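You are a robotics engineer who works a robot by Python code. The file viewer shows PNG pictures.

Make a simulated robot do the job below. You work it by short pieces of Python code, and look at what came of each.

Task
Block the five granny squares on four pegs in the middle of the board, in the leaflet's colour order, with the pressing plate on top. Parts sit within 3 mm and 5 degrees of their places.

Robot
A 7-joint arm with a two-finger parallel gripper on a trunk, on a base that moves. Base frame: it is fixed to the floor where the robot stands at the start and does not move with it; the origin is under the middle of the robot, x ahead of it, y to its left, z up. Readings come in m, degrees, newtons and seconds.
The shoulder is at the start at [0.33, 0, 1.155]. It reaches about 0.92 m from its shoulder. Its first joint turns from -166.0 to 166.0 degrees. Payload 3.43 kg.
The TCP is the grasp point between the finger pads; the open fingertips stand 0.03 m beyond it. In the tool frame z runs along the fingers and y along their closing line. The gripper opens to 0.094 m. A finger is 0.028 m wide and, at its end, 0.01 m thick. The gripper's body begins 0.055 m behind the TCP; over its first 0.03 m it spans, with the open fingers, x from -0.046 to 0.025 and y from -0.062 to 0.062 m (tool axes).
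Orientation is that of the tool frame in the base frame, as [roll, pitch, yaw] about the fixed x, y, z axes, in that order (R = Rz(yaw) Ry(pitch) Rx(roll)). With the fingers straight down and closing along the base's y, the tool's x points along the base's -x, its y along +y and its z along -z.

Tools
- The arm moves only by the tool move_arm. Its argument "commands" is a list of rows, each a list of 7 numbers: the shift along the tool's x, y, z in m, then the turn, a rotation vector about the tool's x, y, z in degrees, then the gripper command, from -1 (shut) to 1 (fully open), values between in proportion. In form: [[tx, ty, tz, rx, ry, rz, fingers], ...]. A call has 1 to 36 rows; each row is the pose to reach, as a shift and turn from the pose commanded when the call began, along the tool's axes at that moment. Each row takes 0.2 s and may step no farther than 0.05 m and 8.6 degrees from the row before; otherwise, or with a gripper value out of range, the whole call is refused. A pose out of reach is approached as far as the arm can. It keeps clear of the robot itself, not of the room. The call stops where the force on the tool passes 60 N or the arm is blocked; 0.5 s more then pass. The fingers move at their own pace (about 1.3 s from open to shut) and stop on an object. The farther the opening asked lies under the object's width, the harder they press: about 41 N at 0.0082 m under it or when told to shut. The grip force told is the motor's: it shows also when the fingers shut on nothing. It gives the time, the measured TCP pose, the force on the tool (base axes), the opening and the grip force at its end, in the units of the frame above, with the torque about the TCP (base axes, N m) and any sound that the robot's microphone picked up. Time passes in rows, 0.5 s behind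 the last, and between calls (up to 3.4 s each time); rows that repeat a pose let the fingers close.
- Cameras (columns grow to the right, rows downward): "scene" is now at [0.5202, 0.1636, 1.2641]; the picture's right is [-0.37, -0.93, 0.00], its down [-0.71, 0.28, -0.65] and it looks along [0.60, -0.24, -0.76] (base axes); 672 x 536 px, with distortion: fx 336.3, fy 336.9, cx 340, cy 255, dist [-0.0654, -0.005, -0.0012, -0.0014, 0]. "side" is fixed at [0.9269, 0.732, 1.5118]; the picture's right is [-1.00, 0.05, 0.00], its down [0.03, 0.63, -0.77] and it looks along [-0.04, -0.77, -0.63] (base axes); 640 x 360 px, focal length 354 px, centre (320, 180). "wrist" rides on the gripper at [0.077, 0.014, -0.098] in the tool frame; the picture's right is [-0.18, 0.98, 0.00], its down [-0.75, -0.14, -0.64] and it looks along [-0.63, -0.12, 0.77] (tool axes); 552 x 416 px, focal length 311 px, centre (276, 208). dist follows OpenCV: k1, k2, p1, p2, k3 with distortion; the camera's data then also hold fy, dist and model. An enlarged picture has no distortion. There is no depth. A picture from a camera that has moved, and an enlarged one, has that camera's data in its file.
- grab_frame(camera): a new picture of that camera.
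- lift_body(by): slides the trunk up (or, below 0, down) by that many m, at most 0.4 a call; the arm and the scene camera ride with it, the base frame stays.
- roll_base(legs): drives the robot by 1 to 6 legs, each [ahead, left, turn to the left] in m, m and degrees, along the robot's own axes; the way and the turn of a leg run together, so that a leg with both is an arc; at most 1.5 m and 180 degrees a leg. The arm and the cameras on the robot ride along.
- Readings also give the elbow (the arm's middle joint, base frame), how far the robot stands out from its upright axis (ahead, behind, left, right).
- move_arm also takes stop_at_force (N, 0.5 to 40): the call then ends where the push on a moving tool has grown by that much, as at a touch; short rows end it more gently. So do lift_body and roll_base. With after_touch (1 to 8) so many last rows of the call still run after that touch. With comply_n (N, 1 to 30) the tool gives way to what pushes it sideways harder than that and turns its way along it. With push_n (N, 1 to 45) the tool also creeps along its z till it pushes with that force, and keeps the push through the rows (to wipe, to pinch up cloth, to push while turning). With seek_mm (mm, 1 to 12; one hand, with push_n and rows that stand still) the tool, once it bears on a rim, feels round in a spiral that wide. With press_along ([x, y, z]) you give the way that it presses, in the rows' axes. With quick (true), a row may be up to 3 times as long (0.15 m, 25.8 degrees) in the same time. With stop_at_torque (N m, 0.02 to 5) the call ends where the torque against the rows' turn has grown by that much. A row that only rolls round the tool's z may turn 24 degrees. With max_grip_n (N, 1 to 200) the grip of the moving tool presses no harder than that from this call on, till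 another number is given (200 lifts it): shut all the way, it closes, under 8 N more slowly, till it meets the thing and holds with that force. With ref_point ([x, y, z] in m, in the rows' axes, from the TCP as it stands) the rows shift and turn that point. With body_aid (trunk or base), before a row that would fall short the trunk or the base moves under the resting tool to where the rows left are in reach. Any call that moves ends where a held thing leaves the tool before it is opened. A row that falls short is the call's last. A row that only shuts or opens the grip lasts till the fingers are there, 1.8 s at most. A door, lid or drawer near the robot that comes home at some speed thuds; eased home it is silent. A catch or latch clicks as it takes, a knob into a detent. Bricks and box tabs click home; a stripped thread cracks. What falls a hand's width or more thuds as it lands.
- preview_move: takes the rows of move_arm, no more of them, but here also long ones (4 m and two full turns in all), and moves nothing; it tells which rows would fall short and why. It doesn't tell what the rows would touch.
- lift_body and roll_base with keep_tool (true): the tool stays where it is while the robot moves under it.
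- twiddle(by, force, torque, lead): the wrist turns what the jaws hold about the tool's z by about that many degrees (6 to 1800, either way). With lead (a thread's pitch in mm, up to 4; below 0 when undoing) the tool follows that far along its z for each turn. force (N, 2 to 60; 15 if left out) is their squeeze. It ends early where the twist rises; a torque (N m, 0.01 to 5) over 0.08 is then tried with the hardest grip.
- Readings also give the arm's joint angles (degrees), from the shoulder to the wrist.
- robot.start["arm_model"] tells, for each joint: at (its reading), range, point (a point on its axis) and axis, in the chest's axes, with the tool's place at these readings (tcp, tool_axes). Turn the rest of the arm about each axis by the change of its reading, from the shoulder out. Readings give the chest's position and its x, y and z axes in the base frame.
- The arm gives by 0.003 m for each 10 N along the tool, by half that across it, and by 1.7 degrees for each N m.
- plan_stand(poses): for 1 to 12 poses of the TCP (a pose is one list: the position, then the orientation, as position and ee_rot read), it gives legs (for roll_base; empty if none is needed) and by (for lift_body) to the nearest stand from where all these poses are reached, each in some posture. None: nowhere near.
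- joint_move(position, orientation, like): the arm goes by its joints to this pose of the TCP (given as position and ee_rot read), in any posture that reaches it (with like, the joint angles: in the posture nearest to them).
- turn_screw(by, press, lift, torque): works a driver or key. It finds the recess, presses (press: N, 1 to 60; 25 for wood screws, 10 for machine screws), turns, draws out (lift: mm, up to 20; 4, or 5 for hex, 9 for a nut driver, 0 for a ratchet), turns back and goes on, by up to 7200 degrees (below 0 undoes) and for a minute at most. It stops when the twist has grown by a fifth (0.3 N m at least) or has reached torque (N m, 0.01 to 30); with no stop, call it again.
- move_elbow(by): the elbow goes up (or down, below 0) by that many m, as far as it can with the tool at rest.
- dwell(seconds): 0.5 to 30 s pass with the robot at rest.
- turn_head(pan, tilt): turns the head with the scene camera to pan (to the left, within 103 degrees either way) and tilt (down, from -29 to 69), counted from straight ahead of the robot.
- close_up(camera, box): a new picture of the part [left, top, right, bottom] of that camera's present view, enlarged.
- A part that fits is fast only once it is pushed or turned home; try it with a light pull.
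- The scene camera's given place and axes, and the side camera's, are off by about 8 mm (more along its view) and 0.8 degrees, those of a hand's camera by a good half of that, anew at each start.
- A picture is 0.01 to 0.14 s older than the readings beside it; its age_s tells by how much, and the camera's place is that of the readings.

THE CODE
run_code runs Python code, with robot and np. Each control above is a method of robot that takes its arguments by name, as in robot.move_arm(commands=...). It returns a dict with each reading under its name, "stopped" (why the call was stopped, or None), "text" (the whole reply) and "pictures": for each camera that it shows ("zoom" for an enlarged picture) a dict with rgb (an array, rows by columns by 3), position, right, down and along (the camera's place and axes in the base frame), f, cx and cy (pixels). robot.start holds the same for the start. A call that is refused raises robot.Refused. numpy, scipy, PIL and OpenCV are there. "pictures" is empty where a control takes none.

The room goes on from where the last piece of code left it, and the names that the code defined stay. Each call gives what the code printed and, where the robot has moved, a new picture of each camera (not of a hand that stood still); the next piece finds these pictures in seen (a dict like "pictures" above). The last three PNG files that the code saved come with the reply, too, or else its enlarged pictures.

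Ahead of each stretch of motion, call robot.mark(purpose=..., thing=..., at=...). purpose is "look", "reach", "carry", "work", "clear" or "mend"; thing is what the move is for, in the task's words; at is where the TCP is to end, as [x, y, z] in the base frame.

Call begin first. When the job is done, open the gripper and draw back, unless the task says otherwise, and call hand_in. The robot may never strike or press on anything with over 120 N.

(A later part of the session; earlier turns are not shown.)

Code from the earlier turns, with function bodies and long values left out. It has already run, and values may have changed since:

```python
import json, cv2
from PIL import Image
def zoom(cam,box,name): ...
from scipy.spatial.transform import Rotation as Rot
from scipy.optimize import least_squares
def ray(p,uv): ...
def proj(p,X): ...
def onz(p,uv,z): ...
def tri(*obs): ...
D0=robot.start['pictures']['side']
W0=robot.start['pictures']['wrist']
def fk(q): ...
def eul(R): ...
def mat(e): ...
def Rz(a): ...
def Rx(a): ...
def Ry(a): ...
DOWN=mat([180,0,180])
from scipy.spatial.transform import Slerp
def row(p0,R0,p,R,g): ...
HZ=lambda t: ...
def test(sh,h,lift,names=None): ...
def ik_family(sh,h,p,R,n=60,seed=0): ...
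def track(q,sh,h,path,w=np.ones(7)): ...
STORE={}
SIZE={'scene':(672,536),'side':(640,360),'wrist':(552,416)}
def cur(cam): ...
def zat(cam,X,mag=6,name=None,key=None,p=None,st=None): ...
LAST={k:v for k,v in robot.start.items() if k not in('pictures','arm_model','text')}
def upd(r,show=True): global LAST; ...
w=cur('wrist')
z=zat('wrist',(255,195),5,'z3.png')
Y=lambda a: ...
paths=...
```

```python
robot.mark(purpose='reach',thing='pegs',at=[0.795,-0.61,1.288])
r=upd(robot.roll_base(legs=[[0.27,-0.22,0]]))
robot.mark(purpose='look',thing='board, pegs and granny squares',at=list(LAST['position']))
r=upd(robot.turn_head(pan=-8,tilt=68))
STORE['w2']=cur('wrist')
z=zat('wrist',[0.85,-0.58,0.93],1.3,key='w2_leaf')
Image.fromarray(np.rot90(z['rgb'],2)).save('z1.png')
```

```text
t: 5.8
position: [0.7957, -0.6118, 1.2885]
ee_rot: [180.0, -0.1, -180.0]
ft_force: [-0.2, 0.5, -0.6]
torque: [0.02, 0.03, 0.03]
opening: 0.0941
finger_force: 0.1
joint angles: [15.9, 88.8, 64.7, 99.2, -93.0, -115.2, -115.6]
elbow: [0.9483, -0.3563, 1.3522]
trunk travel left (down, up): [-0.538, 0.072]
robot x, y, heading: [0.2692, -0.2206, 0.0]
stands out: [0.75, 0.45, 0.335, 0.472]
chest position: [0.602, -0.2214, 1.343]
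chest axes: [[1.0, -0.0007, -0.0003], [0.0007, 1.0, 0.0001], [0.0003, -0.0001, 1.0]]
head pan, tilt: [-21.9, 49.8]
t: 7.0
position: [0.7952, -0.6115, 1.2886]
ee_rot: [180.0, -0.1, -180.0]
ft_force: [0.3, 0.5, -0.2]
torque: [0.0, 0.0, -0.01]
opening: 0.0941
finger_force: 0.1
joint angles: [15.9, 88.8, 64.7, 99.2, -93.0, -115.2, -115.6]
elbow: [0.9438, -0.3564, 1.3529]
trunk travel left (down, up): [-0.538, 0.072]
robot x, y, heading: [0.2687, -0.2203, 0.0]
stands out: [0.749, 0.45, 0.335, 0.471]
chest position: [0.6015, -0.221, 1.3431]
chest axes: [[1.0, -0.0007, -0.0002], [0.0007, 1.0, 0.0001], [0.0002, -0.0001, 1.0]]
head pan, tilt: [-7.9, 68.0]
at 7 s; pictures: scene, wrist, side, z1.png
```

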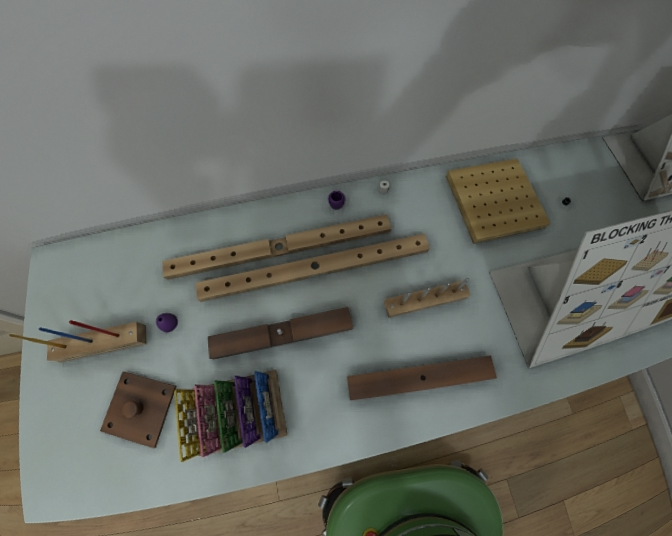

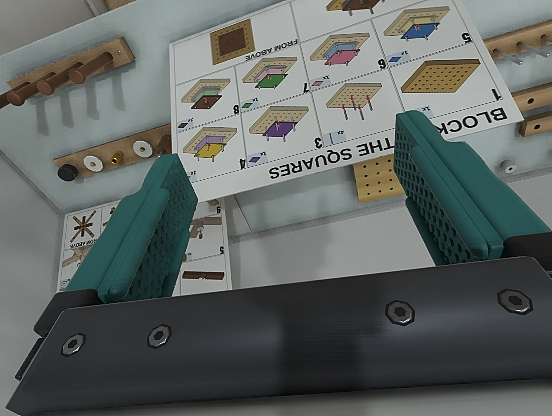

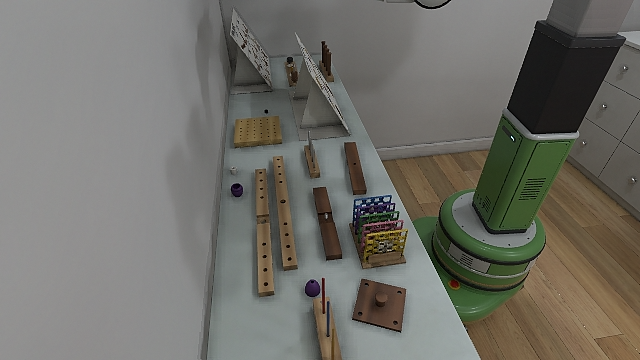

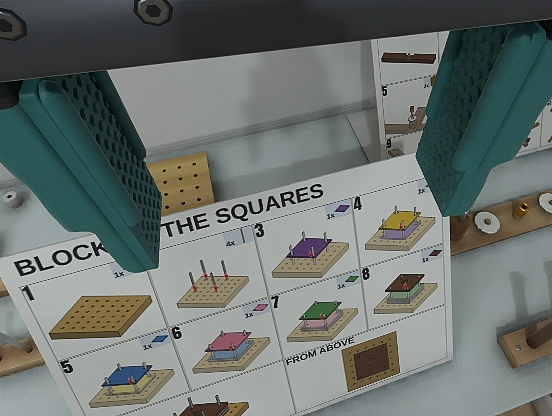

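```python
z=zat('wrist',(232,60),4,'z1.png');Image.fromarray(np.rot90(z['rgb'],2)).save('z1.png')
for n,X in dict(board=[1.10,-0.425,0.82],pegs=[0.905,-0.22,0.86],rack=[0.755,0.14,0.87],plate=[0.775,0.312,0.82]).items():
    zat('scene',X,6 if n in('board','pegs','plate') else 4.5,key='s2_'+n)
zat('scene',[1.10,-0.425,0.82],5.5,'z2.png',key='s2_board')
Image.fromarray(STORE['s2_rack']['rgb']).save('z3.png')
```

```text
at 7 s; pictures: z1.png, z2.png, z3.png
```

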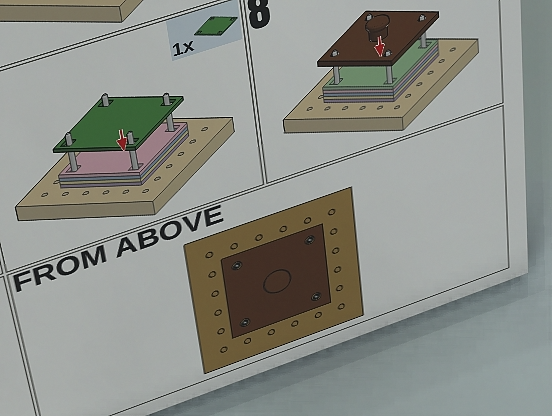

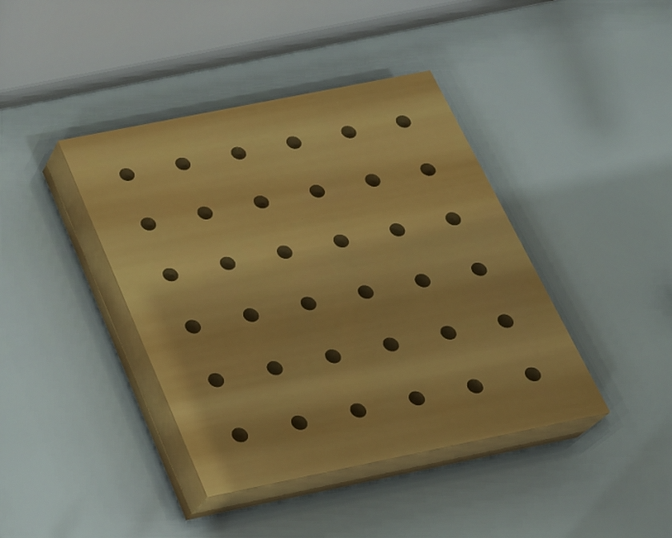

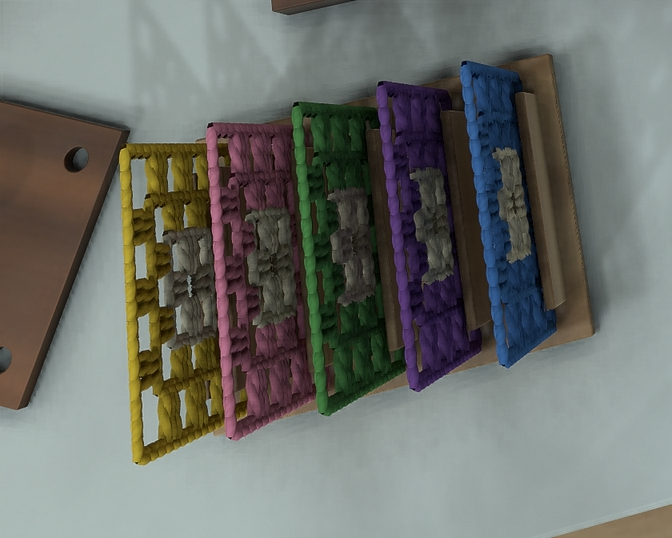

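```python
from scipy import ndimage as ndi
def blobs(z,amin=25,amax=4000,k=41,th=0.72):
    g=z['rgb'].astype(np.float32)@np.array([0.5,0.4,0.1],np.float32)
    g=cv2.GaussianBlur(g,(0,0),0.8)
    bg=cv2.morphologyEx(g,cv2.MORPH_CLOSE,cv2.getStructuringElement(cv2.MORPH_ELLIPSE,(k,k)))
    ra=g/bg
    m=ra<th
    lab,n=ndi.label(m);out=[]
    for i,s in enumerate(ndi.find_objects(lab)):
        mm=lab[s]==i+1;a=mm.sum()
        if a<amin or a>amax: continue
        if s[0].start==0 or s[1].start==0 or s[0].stop==g.shape[0] or s[1].stop==g.shape[1]: continue
        mm=ndi.binary_fill_holes(mm)
        yy,xx=np.nonzero(mm);C=np.cov(np.stack([xx,yy]));ev=np.linalg.eigvalsh(C)
        fill=mm.sum()/(4*np.pi*np.sqrt(max(ev[0]*ev[1],1e-9)))
        if fill<0.95 or ev[1]/max(ev[0],1e-6)>12: continue
        out.append((xx.mean()+s[1].start,yy.mean()+s[0].start,4*np.sqrt(ev[1]),4*np.sqrt(ev[0])))
    return np.array(out)
def grid(c,yaw,pitch=0.025):
    return np.array([np.array(c)+Rz(yaw)@np.array([(i-2.5)*pitch,(j-2.5)*pitch,0]) for i in range(6) for j in range(6)])
OBS=[]  # (key, name, uv)
from scipy.spatial import cKDTree
def match(z,pred,B,rad=25,tol=4):
    best=None
    for b in B:
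        for p in pred:
            d=b[:2]-p
            if np.linalg.norm(d)>rad: continue
            dd,ii=cKDTree(B[:,:2]).query(pred+d);sc=(dd<tol*2).sum()
            if best is None or sc>best[0]: best=(sc,d)
    dd,ii=cKDTree(B[:,:2]).query(pred+best[1]);ok=dd<tol*2
    Hh,_=cv2.findHomography(pred[ok],B[ii[ok],:2],0)
    p2=cv2.perspectiveTransform(pred[None],Hh)[0]
    dd,ii=cKDTree(B[:,:2]).query(p2);ok=dd<tol
    return [(k,B[ii[k]]) for k in np.nonzero(ok)[0]]
G0=grid([1.101,-0.425,0.822],5.0)
for key in ['s0_board','s1_board','s2_board','d0_board']:
    z=STORE[key];B=blobs(z,k=25)
    m=match(z,proj(z,G0),B,rad=70)
    print(key,len(B),len(m),np.mean([b[2] for k,b in m])*np.linalg.norm(G0.mean(0)-z['position'])/z['f'])
    OBS+= [(key,('g',int(k)),b[:2]) for k,b in m]
Image.fromarray(np.vstack([STORE['s0_pegs']['rgb'],STORE['s1_pegs']['rgb']])).save('z1.png')
Image.fromarray(STORE['s2_pegs']['rgb']).save('z2.png')
Image.fromarray(STORE['d0_pegs']['rgb']).save('z3.png')
print({k:(v['f'],v['cx'],v['cy']) for k,v in STORE.items()})
```

```text
s0_board 38 36 0.007479415948252498
s1_board 37 36 0.007042561803396349
s2_board 36 36 0.007560321581663389
d0_board 38 36 0.006553320006743702
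{'s0_board': (1888.7, -424.1, 941.0), 'd0_board': (2117.0, 687.9, 485.0), 's0_pegs': (1941.6, -324.4, 645.6), 'd0_pegs': (2123.7, 368.0, 360.0), 's0_rack': (1320.7, 532.5, 24.1), 'd0_rack': (1592.7, 59.0, -36.0), 's0_plate': (1852.2, 1293.7, -340.2), 'd0_plate': (2123.7, -40.0, -552.0), 'w1': (311.1, 276.0, 208.0), 'w1_leaf': (622.2, 404.0, 172.0), 's1_leaf': (1160.0, -511.3, 380.1), 's1_board': (1943.4, -330.6, 613.5), 's1_pegs': (1973.9, -211.8, 268.1), 's1_rack': (1628.7, 519.3, -296.1), 's1_plate': (1853.8, 1061.5, -572.4), 'w2': (311.1, 276.0, 208.0), 'w2_leaf': (404.1, 237.7, 270.2), 's2_board': (1726.6, -506.6, 576.7), 's2_pegs': (1964.3, -222.6, 39.0), 's2_rack': (1370.6, 813.0, -418.2), 's2_plate': (1732.6, 1439.4, -598.7)}
at 7 s; pictures: z1.png, z2.png, z3.png
```

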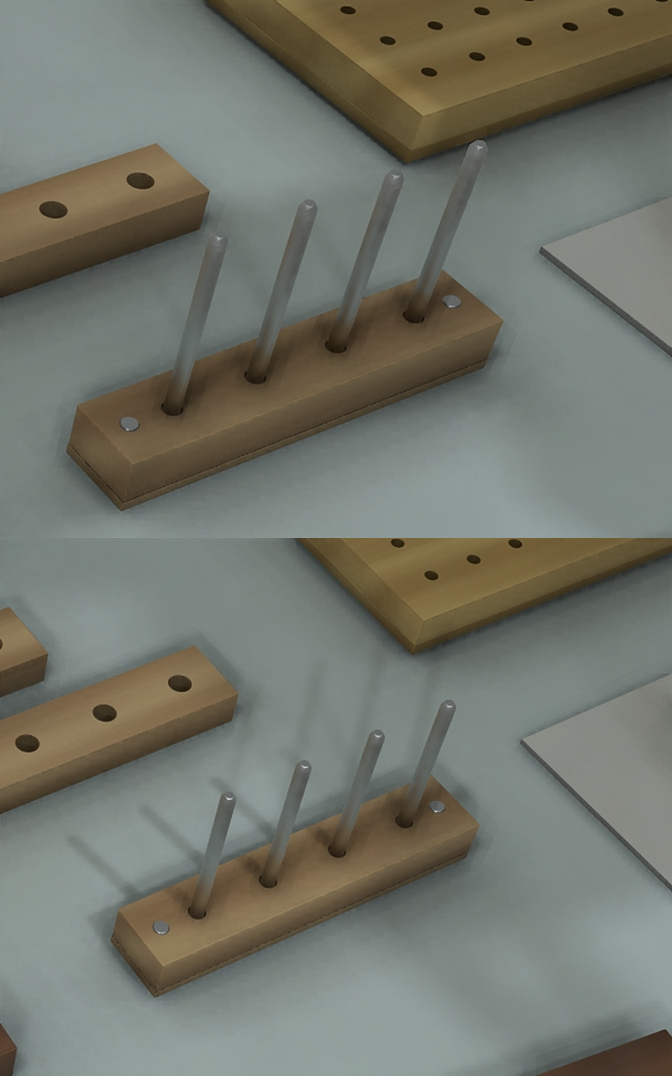

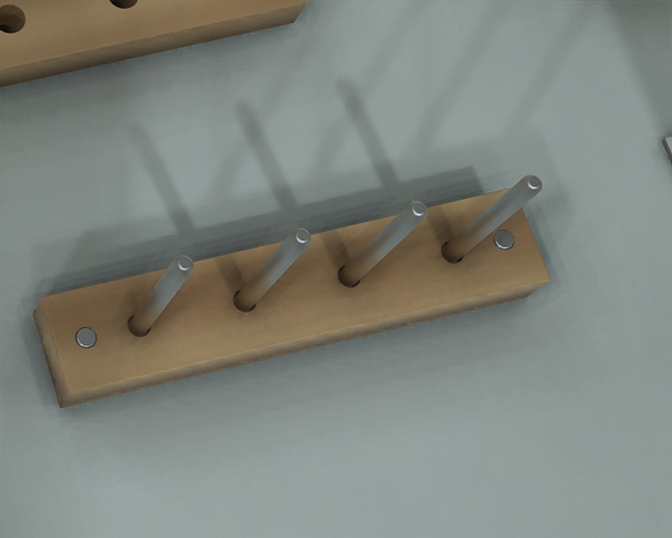

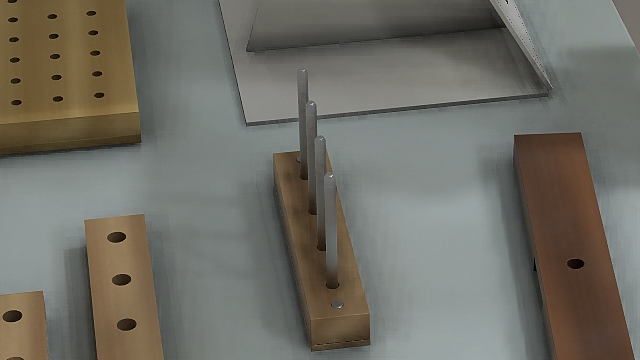

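```python
def pad(a,W=672,H=538):
    o=np.zeros((H,W,3),np.uint8);o[:a.shape[0],:a.shape[1]]=a;return o
Image.fromarray(np.hstack([pad(STORE['s0_plate']['rgb']),pad(STORE['s1_plate']['rgb'])])).save('z1.png')
Image.fromarray(np.hstack([pad(STORE['s2_plate']['rgb']),pad(STORE['d0_plate']['rgb'])])).save('z2.png')
Image.fromarray(cv2.resize(STORE['d0_rack']['rgb'],None,fx=2,fy=2,interpolation=cv2.INTER_CUBIC)).save('z3.png')
```

```text
at 7 s; pictures: z1.png, z2.png, z3.png
```

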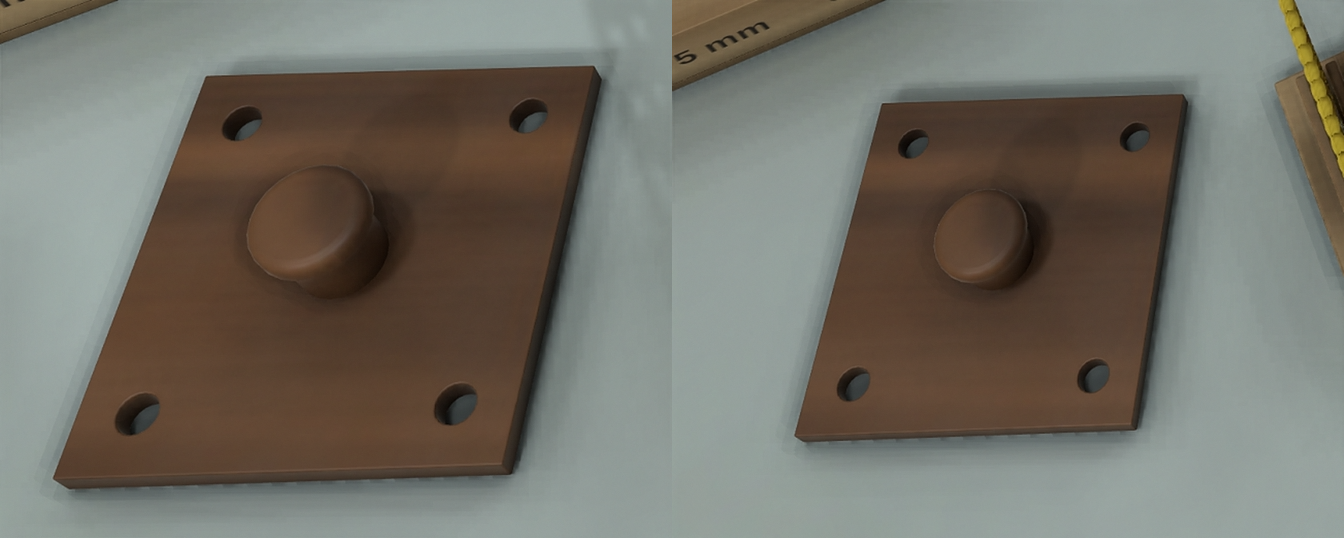

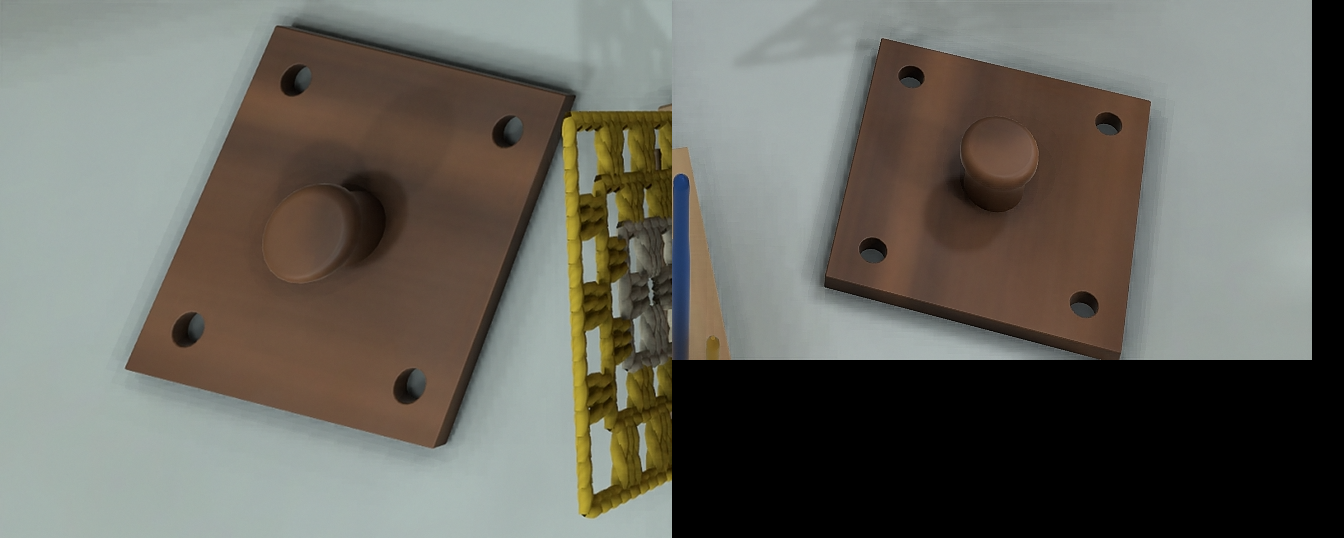

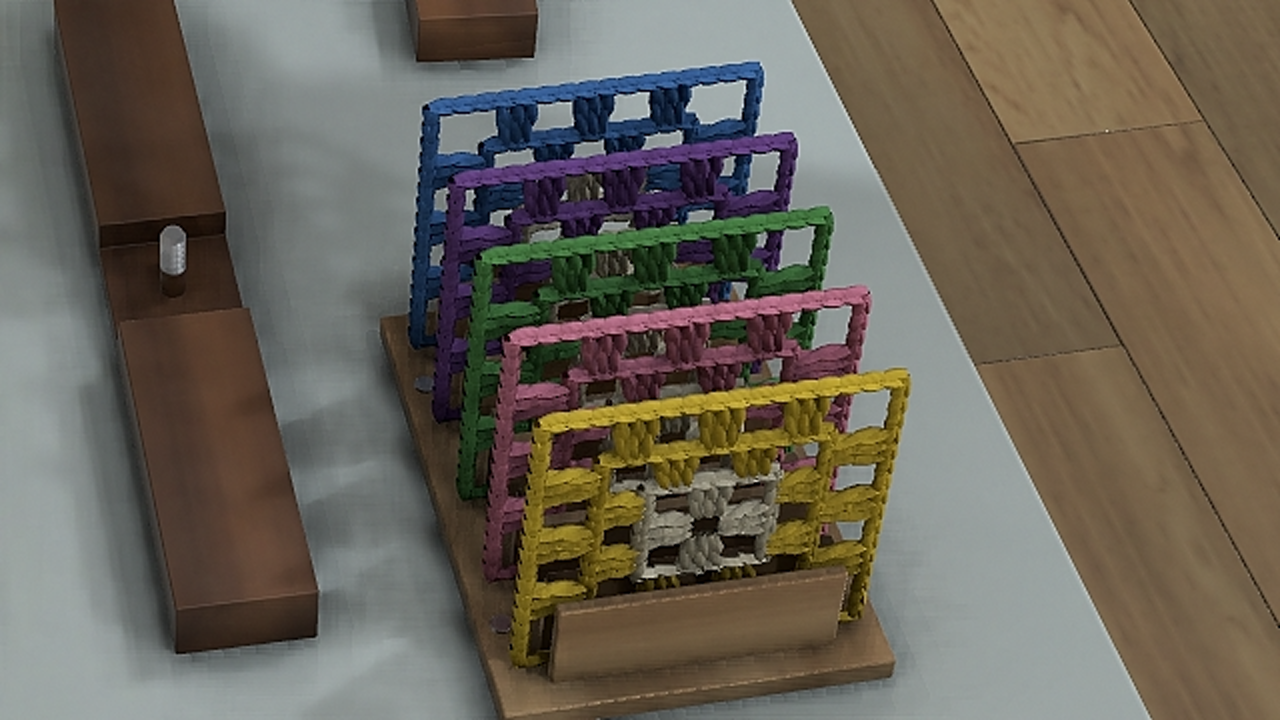

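```python
def add(key,names,uvs):
    for n,uv in zip(names,uvs): OBS.append((key,n,np.array(uv,float)))
PH=['ph0','ph1','ph2','ph3']
add('s0_plate',PH,[(242.5,123.5),(528.5,115.5),(456,403.5),(137.5,413.5)])
add('s1_plate',PH,[(913.5-672,143.5),(1135-672,136.5),(1093.5-672,375.5),(853.5-672,384)])
add('s2_plate',PH,[(296,80),(507.5,131),(409.5,385.5),(188,329.5)])
add('d0_plate',PH,[(873.5-672,250),(911-672,76.5),(1108.5-672,123.5),(1084-672,304.5)])
PT=['pt0','pt1','pt2','pt3'];PB=['pb0','pb1','pb2','pb3']
add('s0_pegs',PT+PB+['sc0','sc1'],[(219,238),(309,203.5),(396,174.5),(480,144.5),(172.5,408),(256,376),(336,345.5),(413.5,315.5),(129.5,423.5),(452,301)])
add('s1_pegs',PT+PB+['sc0','sc1'],[(u,v-538) for u,v in [(229,796),(305,764),(378,734),(449.5,704),(198,912.5),(268.5,881.5),(337.5,851.5),(404.5,822),(161,927.5),(437,806)]])
add('s2_pegs',PT+PB+['sc0','sc1'],[(185.5,263),(303,236),(418.5,209),(534.5,183.5),(140,325.5),(245.5,300.5),(349.5,276),(452.5,251.5),(86,337.5),(504,239.5)])
add('d0_pegs',PT+['sc0'],[(330.5,173.5),(320,137),(311.5,102),(302.5,69),(337.5,304.5)])
def camof(key):
    z=STORE[key];return z.get('cam') or 'wrist'
def corr(z,x,extra=None):
    # x: 6 mount offsets in camera axes (m, rad); extra: 6 world offsets of this pose
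    R=np.stack([z['right'],z['down'],z['along']],1)
    U,_,Vt=np.linalg.svd(R);R=U@Vt
    p=np.array(z['position'])+R@x[:3];R=R@Rot.from_rotvec(x[3:]).as_matrix()
    if extra is not None:
        p=p+extra[:3];R=Rot.from_rotvec(extra[3:]).as_matrix()@R
    o=dict(z);o.update(position=p,right=R[:,0],down=R[:,1],along=R[:,2]);return o
CAL={c:np.zeros(6) for c in ['scene','side','wrist']};PTS={};BOARD=np.array([1.101,-0.425,0.822,5.0,0.025]);EX={}
def bundle(verbose=True,fixpitch=True):
    global BOARD
    groups=sorted({k.split('_')[0] for k,_,_ in OBS if camof(k)!='side'})
    names=sorted({n for _,n,_ in OBS if isinstance(n,str)})
    for n in names:
        if n not in PTS: PTS[n]=tri(*[(STORE[k],uv) for k,m,uv in OBS if m==n])[0]
    x0=np.r_[CAL['scene'],CAL['side'],CAL['wrist'],BOARD,np.concatenate([EX.get(g,np.zeros(6)) for g in groups]),np.concatenate([PTS[n] for n in names])]
    keys=sorted({k for k,_,_ in OBS});by={k:[(n,uv) for kk,n,uv in OBS if kk==k] for k in keys}
    def unpack(x):
        cal=dict(scene=x[:6],side=x[6:12],wrist=x[12:18]);b=x[18:23]
        ex={g:x[23+6*i:29+6*i] for i,g in enumerate(groups)};o=23+6*len(groups)
        return cal,b,ex,{n:x[o+3*i:o+3*i+3] for i,n in enumerate(names)}
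    def res(x,det=False):
        cal,b,ex,P=unpack(x);G=grid(b[:3],b[3],b[4]);out=[];d={}
        for k in keys:
            z=corr(STORE[k],cal[camof(k)],ex.get(k.split('_')[0]))
            X=np.array([P[n] if isinstance(n,str) else G[n[1]] for n,_ in by[k]])
            e=proj(z,X)-np.array([uv for _,uv in by[k]]);d[k]=e;out.append(e.ravel()/1.0)
        if det: return d
        for c,s in [('scene',1),('side',1),('wrist',0.6)]:
            out.append(cal[c]/(s*np.array([.005,.005,.008,.009,.009,.009])))
        for g in groups: out.append(ex[g]/np.array([.0005,.0005,.0005,.001,.001,.001]))
        out.append([(b[4]-0.025)/(0.00002 if fixpitch else 0.001)])
        return np.concatenate(out)
    s=least_squares(res,x0,x_scale='jac',loss='soft_l1',f_scale=2)
    cal,b,ex,P=unpack(s.x);CAL.update(cal);BOARD=b;EX.update(ex);PTS.update(P)
    cov=np.linalg.inv(s.jac.T@s.jac);sd=np.sqrt(np.diag(cov))
    if verbose:
        for i,c in enumerate(['scene','side','wrist']): print(c,np.round(CAL[c][:3]*1000,1),np.round(np.degrees(CAL[c][3:]),2),'sd',np.round(sd[6*i:6*i+3]*1000,1),np.round(np.degrees(sd[6*i+3:6*i+6]),2))
        print('board',b,'sd',sd[18:23])
        print({k:round(float(np.sqrt((e**2).mean())),2) for k,e in res(s.x,True).items()})
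        for g in groups: print(g,np.round(ex[g][:3]*1000,1),np.round(np.degrees(ex[g][3:]),2))
        for n in names: print(n,P[n])
bundle(fixpitch=False)
```

```text
scene [2.1 0.4 0.7] [ 0.21  0.22 -0.63] sd [4.1 2.5 3.7] [0.08 0.13 0.16]
side [-3.2  4.4 -3.4] [ 0.06 -0.13  0.7 ] sd [2.7 2.7 5.2] [0.11 0.15 0.15]
wrist [ 0.  0. -0.] [ 0. -0. -0.] sd [3.  3.  4.8] [0.31 0.31 0.31]
board [ 1.1071 -0.4293  0.8223  5.2998  0.025 ] sd [0.0031 0.0049 0.0035 0.1907 0.0001]
{'d0_board': 0.13, 'd0_pegs': 0.62, 'd0_plate': 0.21, 's0_board': 0.1, 's0_pegs': 0.43, 's0_plate': 0.1, 's1_board': 0.1, 's1_pegs': 0.45, 's1_plate': 0.19, 's2_board': 0.11, 's2_pegs': 0.29, 's2_plate': 0.21}
s0 [-0.1 -0.1  0. ] [0.01 0.   0.01]
s1 [0.2 0.  0. ] [ 0.  0. -0.]
s2 [-0.1  0.  -0.1] [-0.02 -0.01  0.  ]
pb0 [ 0.9054 -0.1746  0.8206]
pb1 [ 0.909  -0.2094  0.8207]
pb2 [ 0.9127 -0.2442  0.8206]
pb3 [ 0.9164 -0.279   0.8206]
ph0 [0.8288 0.3342 0.8069]
ph1 [0.8039 0.2636 0.8069]
ph2 [0.7331 0.2887 0.8069]
ph3 [0.7581 0.3594 0.807 ]
pt0 [ 0.9057 -0.1747  0.8915]
pt1 [ 0.9093 -0.2093  0.8922]
pt2 [ 0.9128 -0.2441  0.892 ]
pt3 [ 0.9162 -0.279   0.8921]
sc0 [ 0.9038 -0.1569  0.8207]
sc1 [ 0.9182 -0.2964  0.8209]
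at 7 s; pictures: none, as the robot has not moved
```

```python
def C(z):
    return corr(z,CAL[z.get('cam','wrist')])
def cc(cam):
    z=dict(cur(cam));z['cam']=cam;z['state']=dict(LAST);return z
sc=cc('scene')
print('leaflet top left',tri((C(sc),(586,218)),(C(STORE['s1_leaf']),(103,77))))
print('leaflet bottom left',tri((C(sc),(530,367)),(C(STORE['s1_leaf']),(117,528))))
for uv in [(300,187),(480,151),(590,133)]: print('table back',onz(C(sc),uv,0.801))
w=cc('wrist');Rt=mat(LAST['ee_rot']);pt=np.array(LAST['position'])
print('cam in tool',Rt.T@(w['position']-pt),Rt.T@w['right'],Rt.T@w['down'],Rt.T@w['along'])
def draw(z,X,name=None,col=(255,0,0),img=None,r=3):
    im=(z['rgb'] if img is None else img).copy()
    for u,v in proj(z,X):
        if np.isfinite(u) and abs(u)<1e4 and abs(v)<1e4: cv2.circle(im,(int(round(u*16)),int(round(v*16))),r*16,col,1,cv2.LINE_AA,4)
    if name: Image.fromarray(im).save(name)
    return im
F=np.array([pt+Rt@np.array([x,y,z]) for x in(-.014,.014) for y in(-.057,-.047,.047,.057) for z in (0.03,0.0)])
a=zat('wrist',(160,215),2.6,key='w2_fl');b=zat('wrist',(430,185),2.6,key='w2_fr')
Image.fromarray(np.hstack([draw(a,F),draw(b,F)])).save('z1.png')
```

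```text
leaflet top left (array([ 0.9422, -0.4134,  1.0321]), [0.0023, 0.0023])
leaflet bottom left (array([ 0.7604, -0.3925,  0.8005]), [0.0, 0.0])
table back [ 1.1956 -0.0083  0.801 ]
table back [ 1.2454 -0.4377  0.801 ]
table back [ 1.2748 -0.7492  0.801 ]
cam in tool [ 0.0761  0.0144 -0.0976] [-0.1835  0.983   0.0001] [-0.751  -0.1401 -0.6452] [-0.6342 -0.1185  0.764 ]
at 7 s; pictures: z1.png
```

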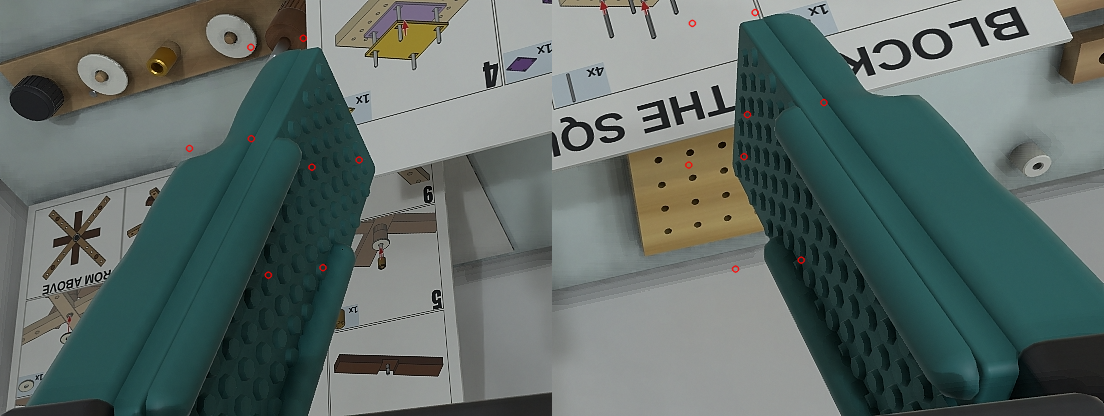

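```python
def gcmd(w): return float(np.clip(2*w/0.094-1,-1,1))
GRIP=1.0
def now(): return np.array(LAST['position']),mat(LAST['ee_rot'])
def plan(wps,start=None,v=0.040,w=7.0,blend=0.06,acc=3,vend=None):
    """wps: list of (p,R). Smooth path with rounded corners and eased ends; returns list of (p,R,s)."""
    p0,R0=start or now()
    P=[p0]+[np.array(p,float) for p,R in wps];Rs=[R0]+[R for p,R in wps]
    n=len(P)-1
    L=[max(np.linalg.norm(P[i+1]-P[i]),np.degrees(Rot.from_matrix(Rs[i].T@Rs[i+1]).magnitude())*v/w,1e-5) for i in range(n)]
    S=np.r_[0,np.cumsum(L)];sl=Slerp(S,Rot.from_matrix(Rs))
    lin=lambda s:(np.array([np.interp(s,S,[p[k] for p in P]) for k in range(3)]),sl(np.clip(s,0,S[-1])))
    bl=blend if isinstance(blend,(list,tuple)) else [blend]*(n-1)
    def at(s):
        for i in range(1,n):
            b=min(bl[i-1],L[i-1]*(0.5 if i>1 else 0.9),L[i]*(0.5 if i<n-1 else 0.9))
            if b>0 and abs(s-S[i])<b:
                t=(s-S[i]+b)/(2*b);a,m,c=lin(S[i]-b),lin(S[i]),lin(S[i]+b)
                p=(1-t)**2*a[0]+2*t*(1-t)*m[0]+t*t*c[0]
                ra=(m[1].inv()*a[1]).as_rotvec();rc=(m[1].inv()*c[1]).as_rotvec()
                return p,(m[1]*Rot.from_rotvec((1-t)**2*ra+t*t*rc)).as_matrix()
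        p,r=lin(s);return p,r.as_matrix()
    N=2
    while True:
        k=np.arange(N);wt=np.minimum(1,np.minimum((k+0.7)/acc,(N-1-k+0.45)/(acc+0.5)))
        if S[-1]/wt.sum()*wt.max()<=v*wt.max()**0.5 : break
        N+=1
    ss=np.cumsum(wt)/wt.sum()*S[-1]
    return [(*at(s),s/S[-1]) for s in ss]
def rows_of(pl,g=None,gspan=(0,0.6),start=None):
    p0,R0=start or now();g1=GRIP if g is None else g
    return [row(p0,R0,p,R,GRIP+(g1-GRIP)*float(np.clip((s-gspan[0])/(gspan[1]-gspan[0]),0,1))) for p,R,s in pl]
def send(rows,brief=True,**kw):
    global GRIP
    r=robot.move_arm(commands=rows,**kw);upd(r,False)
    GRIP=rows[-1][6]
    print(len(rows),'rows;',{k:r[k] for k in ['t','position','ee_rot','ft_force','torque','opening','finger_force','elbow','joint angles']},'stopped:',r['stopped'])
    known=('t:','position','ee_rot','ft_force','torque','opening','finger_force','joint angles','elbow','trunk travel','robot x','stands out','chest','head pan')
    ex=[l for l in r['text'].split('\n') if not l.startswith(known)]
    if ex: print('  ',ex)
    return r
def go(wps,g=None,gspan=(0,0.6),check=True,tail=[],kw={},**pk):
    rows=rows_of(plan(wps,**pk),g,gspan)
    for gg in tail: rows.append(rows[-1][:6]+[gg])
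    if check:
        t=robot.preview_move(commands=rows)['text']
        if 'every row is in reach' not in t: print('NOT SENT:',t);return None
    return send(rows,**kw)
tgt=np.array([0.9162,-0.279,0.945])
robot.mark(purpose='reach',thing='peg',at=tgt.tolist())
r=go([([0.89,-0.27,1.17],Y(-50)),(tgt,Y(-84))],g=gcmd(0.024),blend=0.12)
```

```text
19 rows; {'t': 11.3, 'position': [0.9161, -0.278, 0.9448], 'ee_rot': [-179.9, -0.1, 96.1], 'ft_force': [-1.1, -0.2, 0.7], 'torque': [0.02, -0.06, -0.05], 'opening': 0.0236, 'finger_force': 0.1, 'elbow': [0.8436, 0.035, 1.2212], 'joint angles': [-52.2, 73.2, 111.4, 118.1, -64.8, -80.2, 12.6]} stopped: None
   ["joints allow a turn about the tool's z of: [180.0, -210.0]"]
at 11 s; pictures: scene, wrist, side
```

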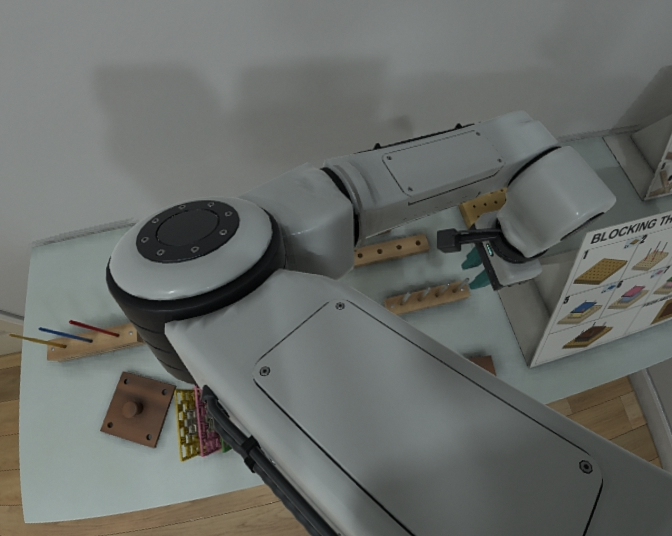

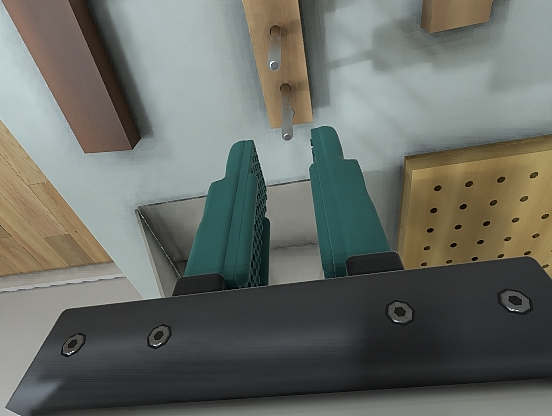

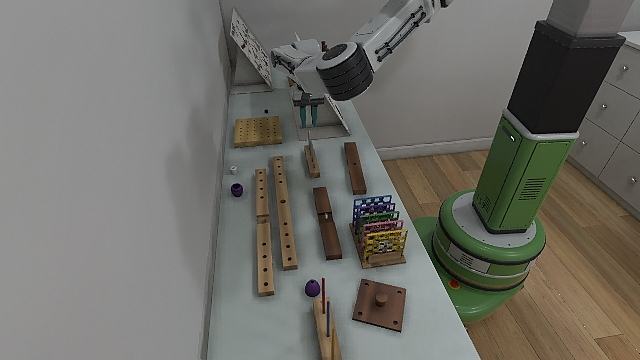

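```python
a=zat('wrist',(280,105),2.6,key='w3_a');b=zat('wrist',(475,205),3.2,key='w3_b')
c=zat('side',[0.916,-0.279,0.92],6,key='d3_a');d=zat('scene',[0.916,-0.279,0.91],6,key='s3_a')
up=lambda im,f=2: cv2.resize(im,None,fx=f,fy=f,interpolation=cv2.INTER_CUBIC)
Image.fromarray(up(a['rgb'])).save('z1.png');Image.fromarray(up(c['rgb'])).save('z2.png');Image.fromarray(up(d['rgb'],2)).save('z3.png')
G=grid(BOARD[:3],BOARD[3],BOARD[4])
for key in ['w3_b','w2_fr']:
    z=STORE[key];B=blobs(z,k=35);pr=proj(z,G)
    dd,ii=cKDTree(pr).query(B[:,:2])
    print(key,len(B));print(np.c_[ii,B[:,:2]-pr[ii],B[:,2]].round(1).T)
```

```text
w3_b 23
[[ 29.   23.   17.    5.   28.   22.   16.    4.   33.   27.   21.   15.    3.   32.   26.   20.   14.    2.   31.   25.   19.   13.    1. ]
 [-41.5 -45.  -48.3  44.  -38.6 -41.9 -44.7  42.6 -32.4 -35.8 -38.8 -41.5  41.3 -30.1 -33.5 -36.1 -38.5  40.1 -28.2 -31.1 -33.6 -35.9  39. ]
 [  5.6   6.6   7.6  -4.1   7.6   8.4   9.2  -1.4   8.6   9.3   9.8  10.4   0.9   9.9  10.5  11.   11.4   2.6  11.1  11.6  11.9  12.2   4.3]
 [ 30.8  29.5  28.1  26.8  28.4  27.   26.1  25.2  27.5  26.5  25.1  24.2  23.6  25.9  24.7  23.5  23.1  22.3  24.3  23.2  22.5  21.9  20.8]]
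w2_fr 19
[[  5.    5.   15.   22.   14.   13.   29.   21.   20.   19.   27.   26.   34.   25.   33.   32.   31.   35.   35. ]
 [206.6 132.1 -12.2  -9.8 -12.3 -12.3 239.2 -11.4 -11.5 -11.5 -10.6 -10.7  14.8 -10.8 -10.  -10.2 -10.   68.1 117.9]
 [-38.6 -18.9  10.3   1.2  10.4  10.7  -5.   10.   10.4  10.6  10.2  10.3  10.5  10.4   9.9  10.1  10.2 148.5 210.9]
 [ 41.5  40.9   9.   19.2   8.8   8.4  11.2   8.7   8.4   8.4   8.4   8.1  20.9   8.3   8.    7.5   7.8  26.7  11.7]]
at 11 s; pictures: z1.png, z2.png, z3.png
```

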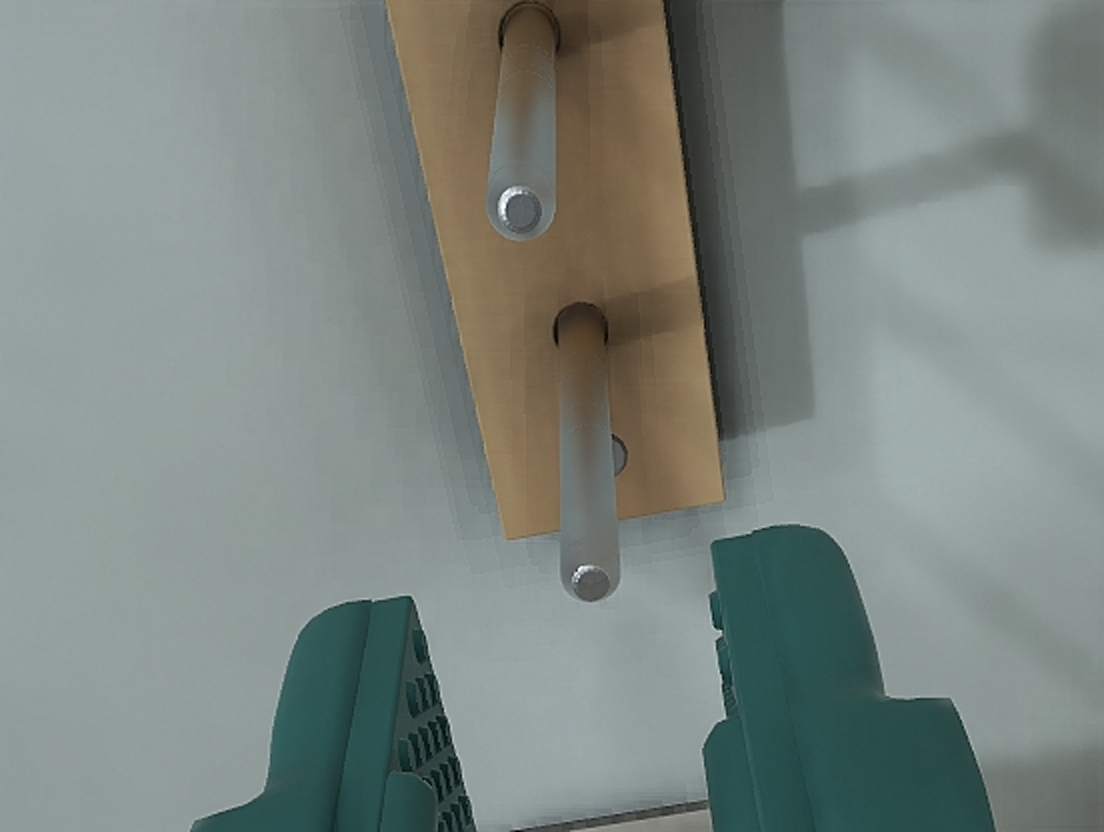

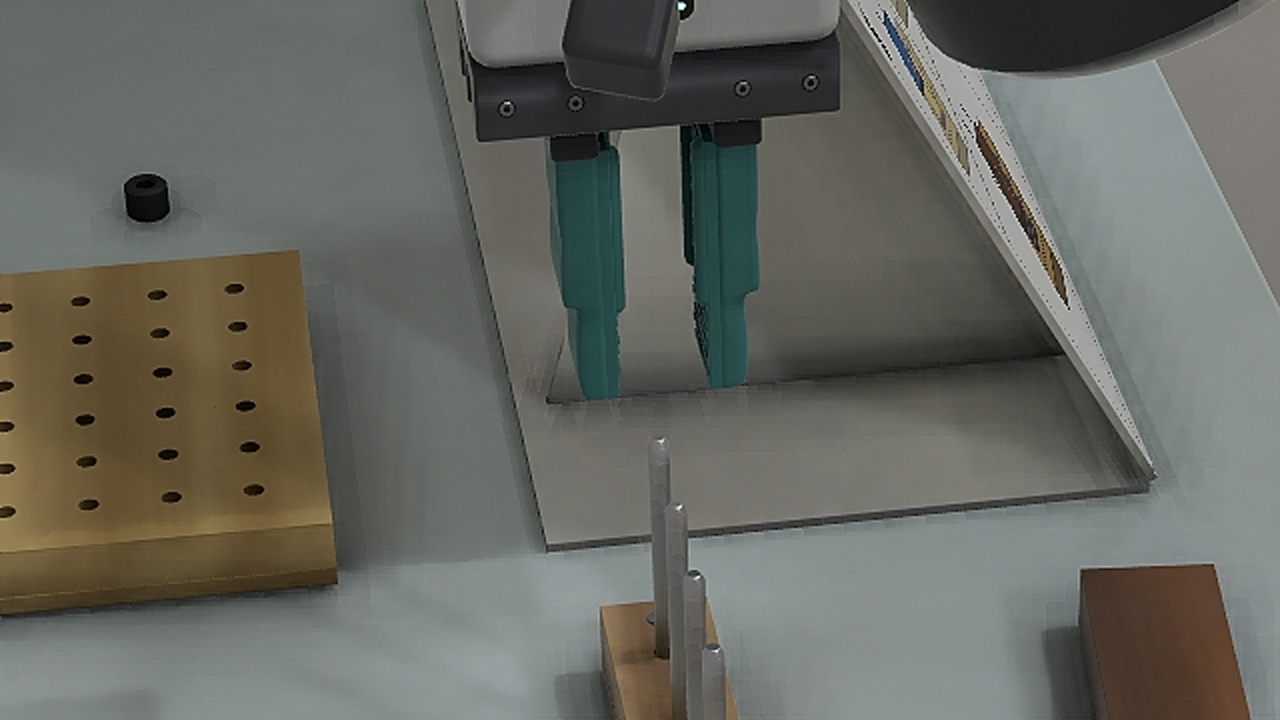

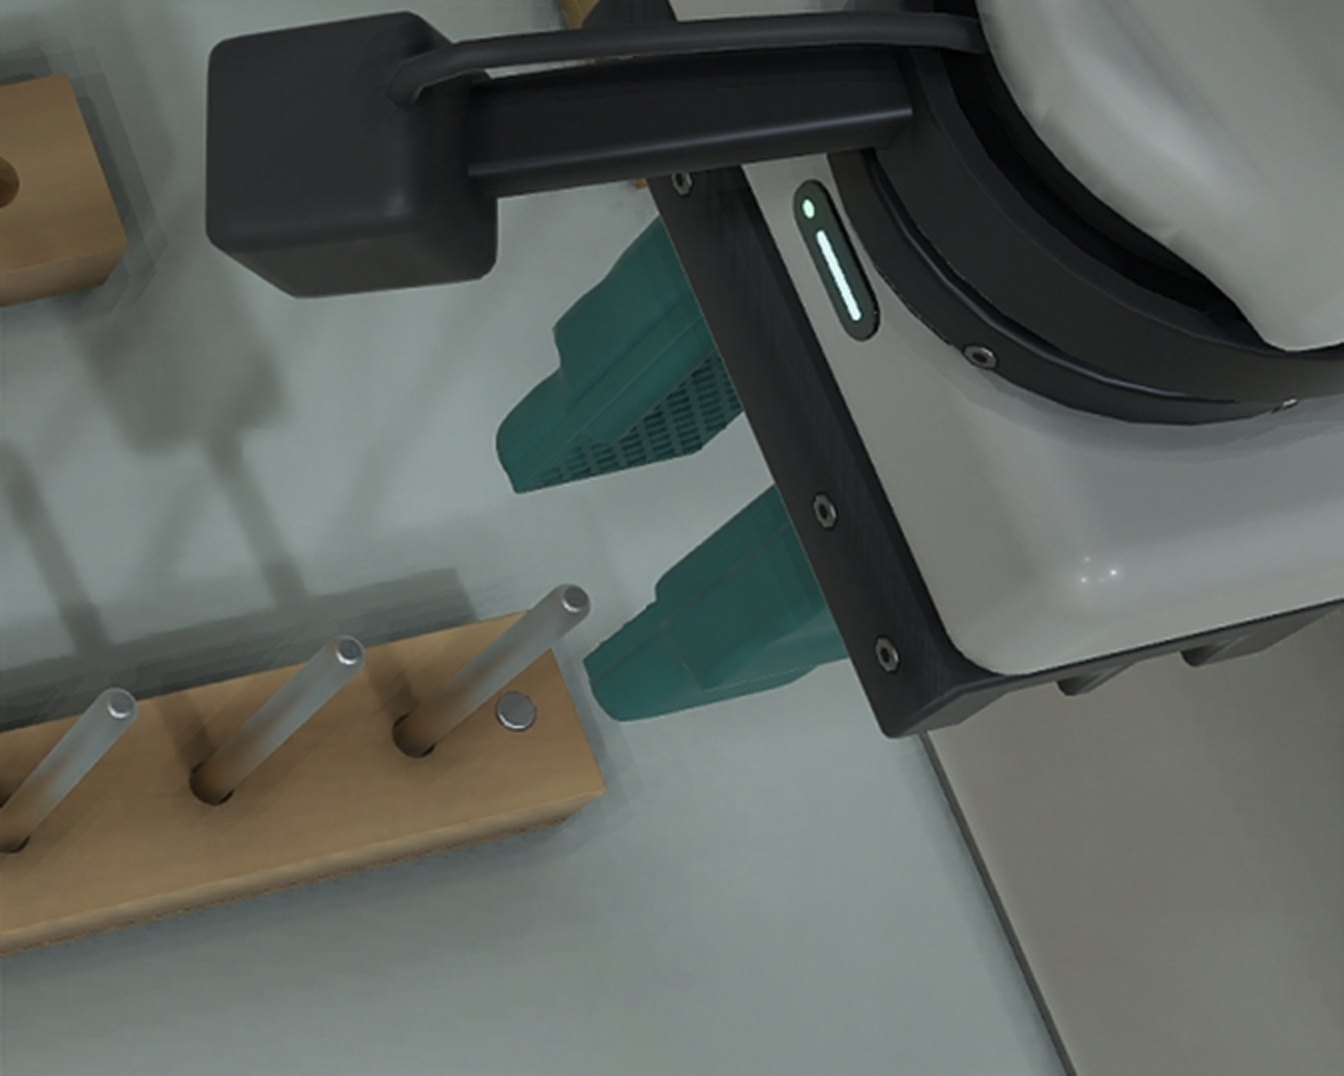

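```python
a=zat('wrist',(116,340),4,key='w3_s1');b=zat('wrist',(457,306),3.5,key='w3_s2')
Image.fromarray(np.hstack([a['rgb'],b['rgb']])).save('z1.png')
z=STORE['w3_b'];B=blobs(z,k=35);pr=proj(z,G);dd,ii=cKDTree(pr).query(B[:,:2])
for bb,i in zip(B,ii):
    if bb[0]-pr[i][0]<0: i-=6
    OBS.append(('w3_b',('g',int(i)),bb[:2]))
z=STORE['w2_fr'];B=blobs(z,k=35);pr=proj(z,G);dd,ii=cKDTree(pr).query(B[:,:2])
for bb,i in zip(B,ii):
    d=bb[:2]-pr[i]
    if abs(d[0]+11)<2.5 and abs(d[1]-10.3)<1 and bb[2]<10: OBS.append(('w2_fr',('g',int(i)-1),bb[:2]))
Image.fromarray(np.hstack([draw(STORE['w2_fr'],G),draw(STORE['w3_b'],G)])).save('z2.png')
```

```text
at 11 s; pictures: z1.png, z2.png
```

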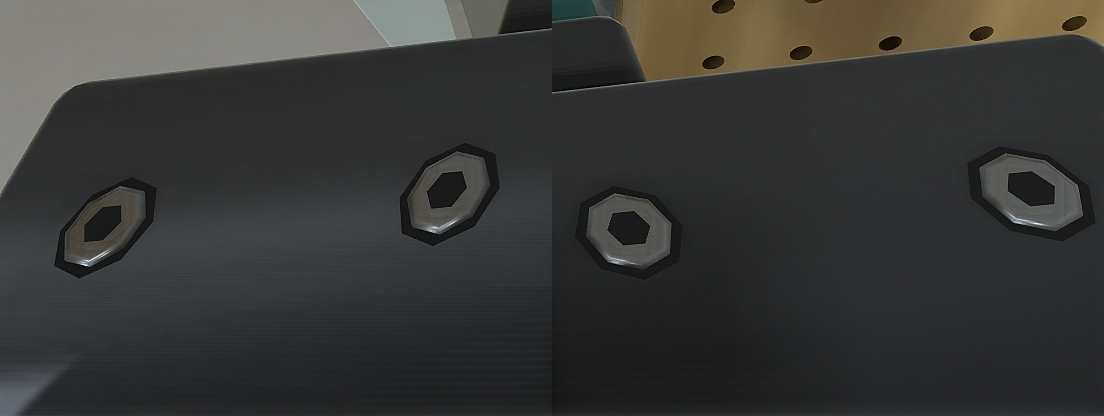

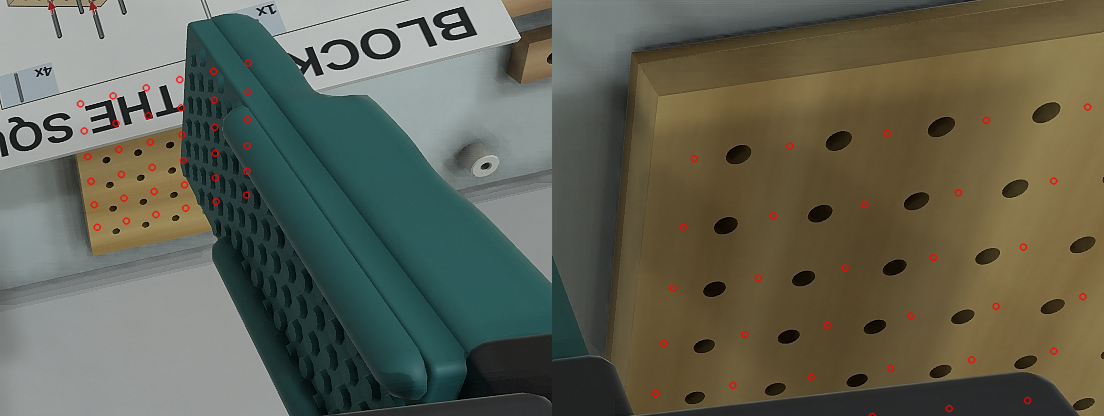

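```python
def cit(z,st):
    Rt=mat(st['ee_rot']);pt=np.array(st['position'])
    Rc=np.stack([z['right'],z['down'],z['along']],1)
    return Rt.T@(z['position']-pt),eul(Rt.T@Rc)
print(cit(W0,robot.start))
for k in ['w1_leaf','w2_leaf','w2_fl','w3_a','w3_b','w3_s1']: print(k,cit(STORE[k],STORE[k]['state']),STORE[k]['position'])
for k in ['s2_board','s3_a']: print(k,[STORE[k][a] for a in('position','right','down','along')])
TP=np.array([0.014,0.001,0.03, 0.025,-0.062,0.028,0.05])  # wx,e,zt, screw x,z, inner y, outer y
def toolpt(n,tp,o):
    s=1 if n[-1]=='+' else -1
    if n[0]=='A': return np.array([tp[0],s*(o/2+tp[1]),tp[2]])
    if n[0]=='B': return np.array([-tp[0],s*(o/2+tp[1]),tp[2]])
    if n[0]=='I': return np.array([tp[3],s*tp[5],tp[4]])
    if n[0]=='O': return np.array([tp[3],s*tp[6],tp[4]])
def addt(key,d,f=1):
    for n,uv in d.items(): OBS.append((key,('t',n),(np.array(uv,float)+0.5)/f-0.5))
addt('w3_a',{'A-':(412,597),'A+':(711,541)},2)
addt('w2_fl',{'A-':(321,48),'B-':(374,168)});addt('w2_fr',{'A+':(187,26),'B+':(182,170)})
addt('s3_a',{'A+':(517,493),'B+':(699,451),'A-':(584,659),'I+':(681,181),'I-':(825,510),'O-':(887,654)},2)
addt('d3_a',{'A+':(619,397),'A-':(711,388),'O+':(506,108),'I+':(576,103),'I-':(742,88),'O-':(810,82)},2)
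addt('w3_s1',{'O-':(103,224),'I-':(447,189)});addt('w3_s2',{'I+':(629-552,228),'O+':(1031-552,188)})
def add2(key,d,f=1):
    for n,uv in d.items(): OBS.append((key,n,(np.array(uv,float)+0.5)/f-0.5))
add2('w3_a',{'pt3':(590,583),'pt2':(520,210),'pb3':(580,328),'pb2':(529,31)},2)
add2('s3_a',{'pt3':(573,600),'pt2':(348,652),'pt1':(120,705),'sc1':(516,711)},2)
add2('d3_a',{'pt3':(659,438),'pt2':(677,505),'pt1':(695,573),'pt0':(713,647)},2)
```

```text
(array([ 0.076 ,  0.0142, -0.0972]), array([-39.9824,   0.1002, 100.6468]))
w1_leaf (array([ 0.0766,  0.0157, -0.0975]), array([-40.1117,   0.0136, 100.6405])) [ 0.4497 -0.3753  1.3859]
w2_leaf (array([ 0.0761,  0.0144, -0.0976]), array([-40.183 ,  -0.0061, 100.5739])) [ 0.7193 -0.5971  1.3863]
w2_fl (array([ 0.0761,  0.0144, -0.0976]), array([-40.183 ,  -0.0061, 100.5739])) [ 0.7193 -0.5971  1.3863]
w3_a (array([ 0.0768,  0.0141, -0.0983]), array([-39.9075,   0.0714, 100.5508])) [ 0.9221 -0.2003  1.0432]
w3_b (array([ 0.0768,  0.0141, -0.0983]), array([-39.9075,   0.0714, 100.5508])) [ 0.9221 -0.2003  1.0432]
w3_s1 (array([ 0.0768,  0.0141, -0.0983]), array([-39.9075,   0.0714, 100.5508])) [ 0.9221 -0.2003  1.0432]
s2_board [array([ 0.7723, -0.0346,  1.4292]), array([-0.1383, -0.9904,  0.    ]), array([-0.9186,  0.1283, -0.3739]), array([ 0.3703, -0.0517, -0.9275])]
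s3_a [array([ 0.7723, -0.0345,  1.4291]), array([-0.1382, -0.9904,  0.0001]), array([-0.9186,  0.1281, -0.3738]), array([ 0.3702, -0.0517, -0.9275])]
at 11 s; pictures: none, as the robot has not moved
```

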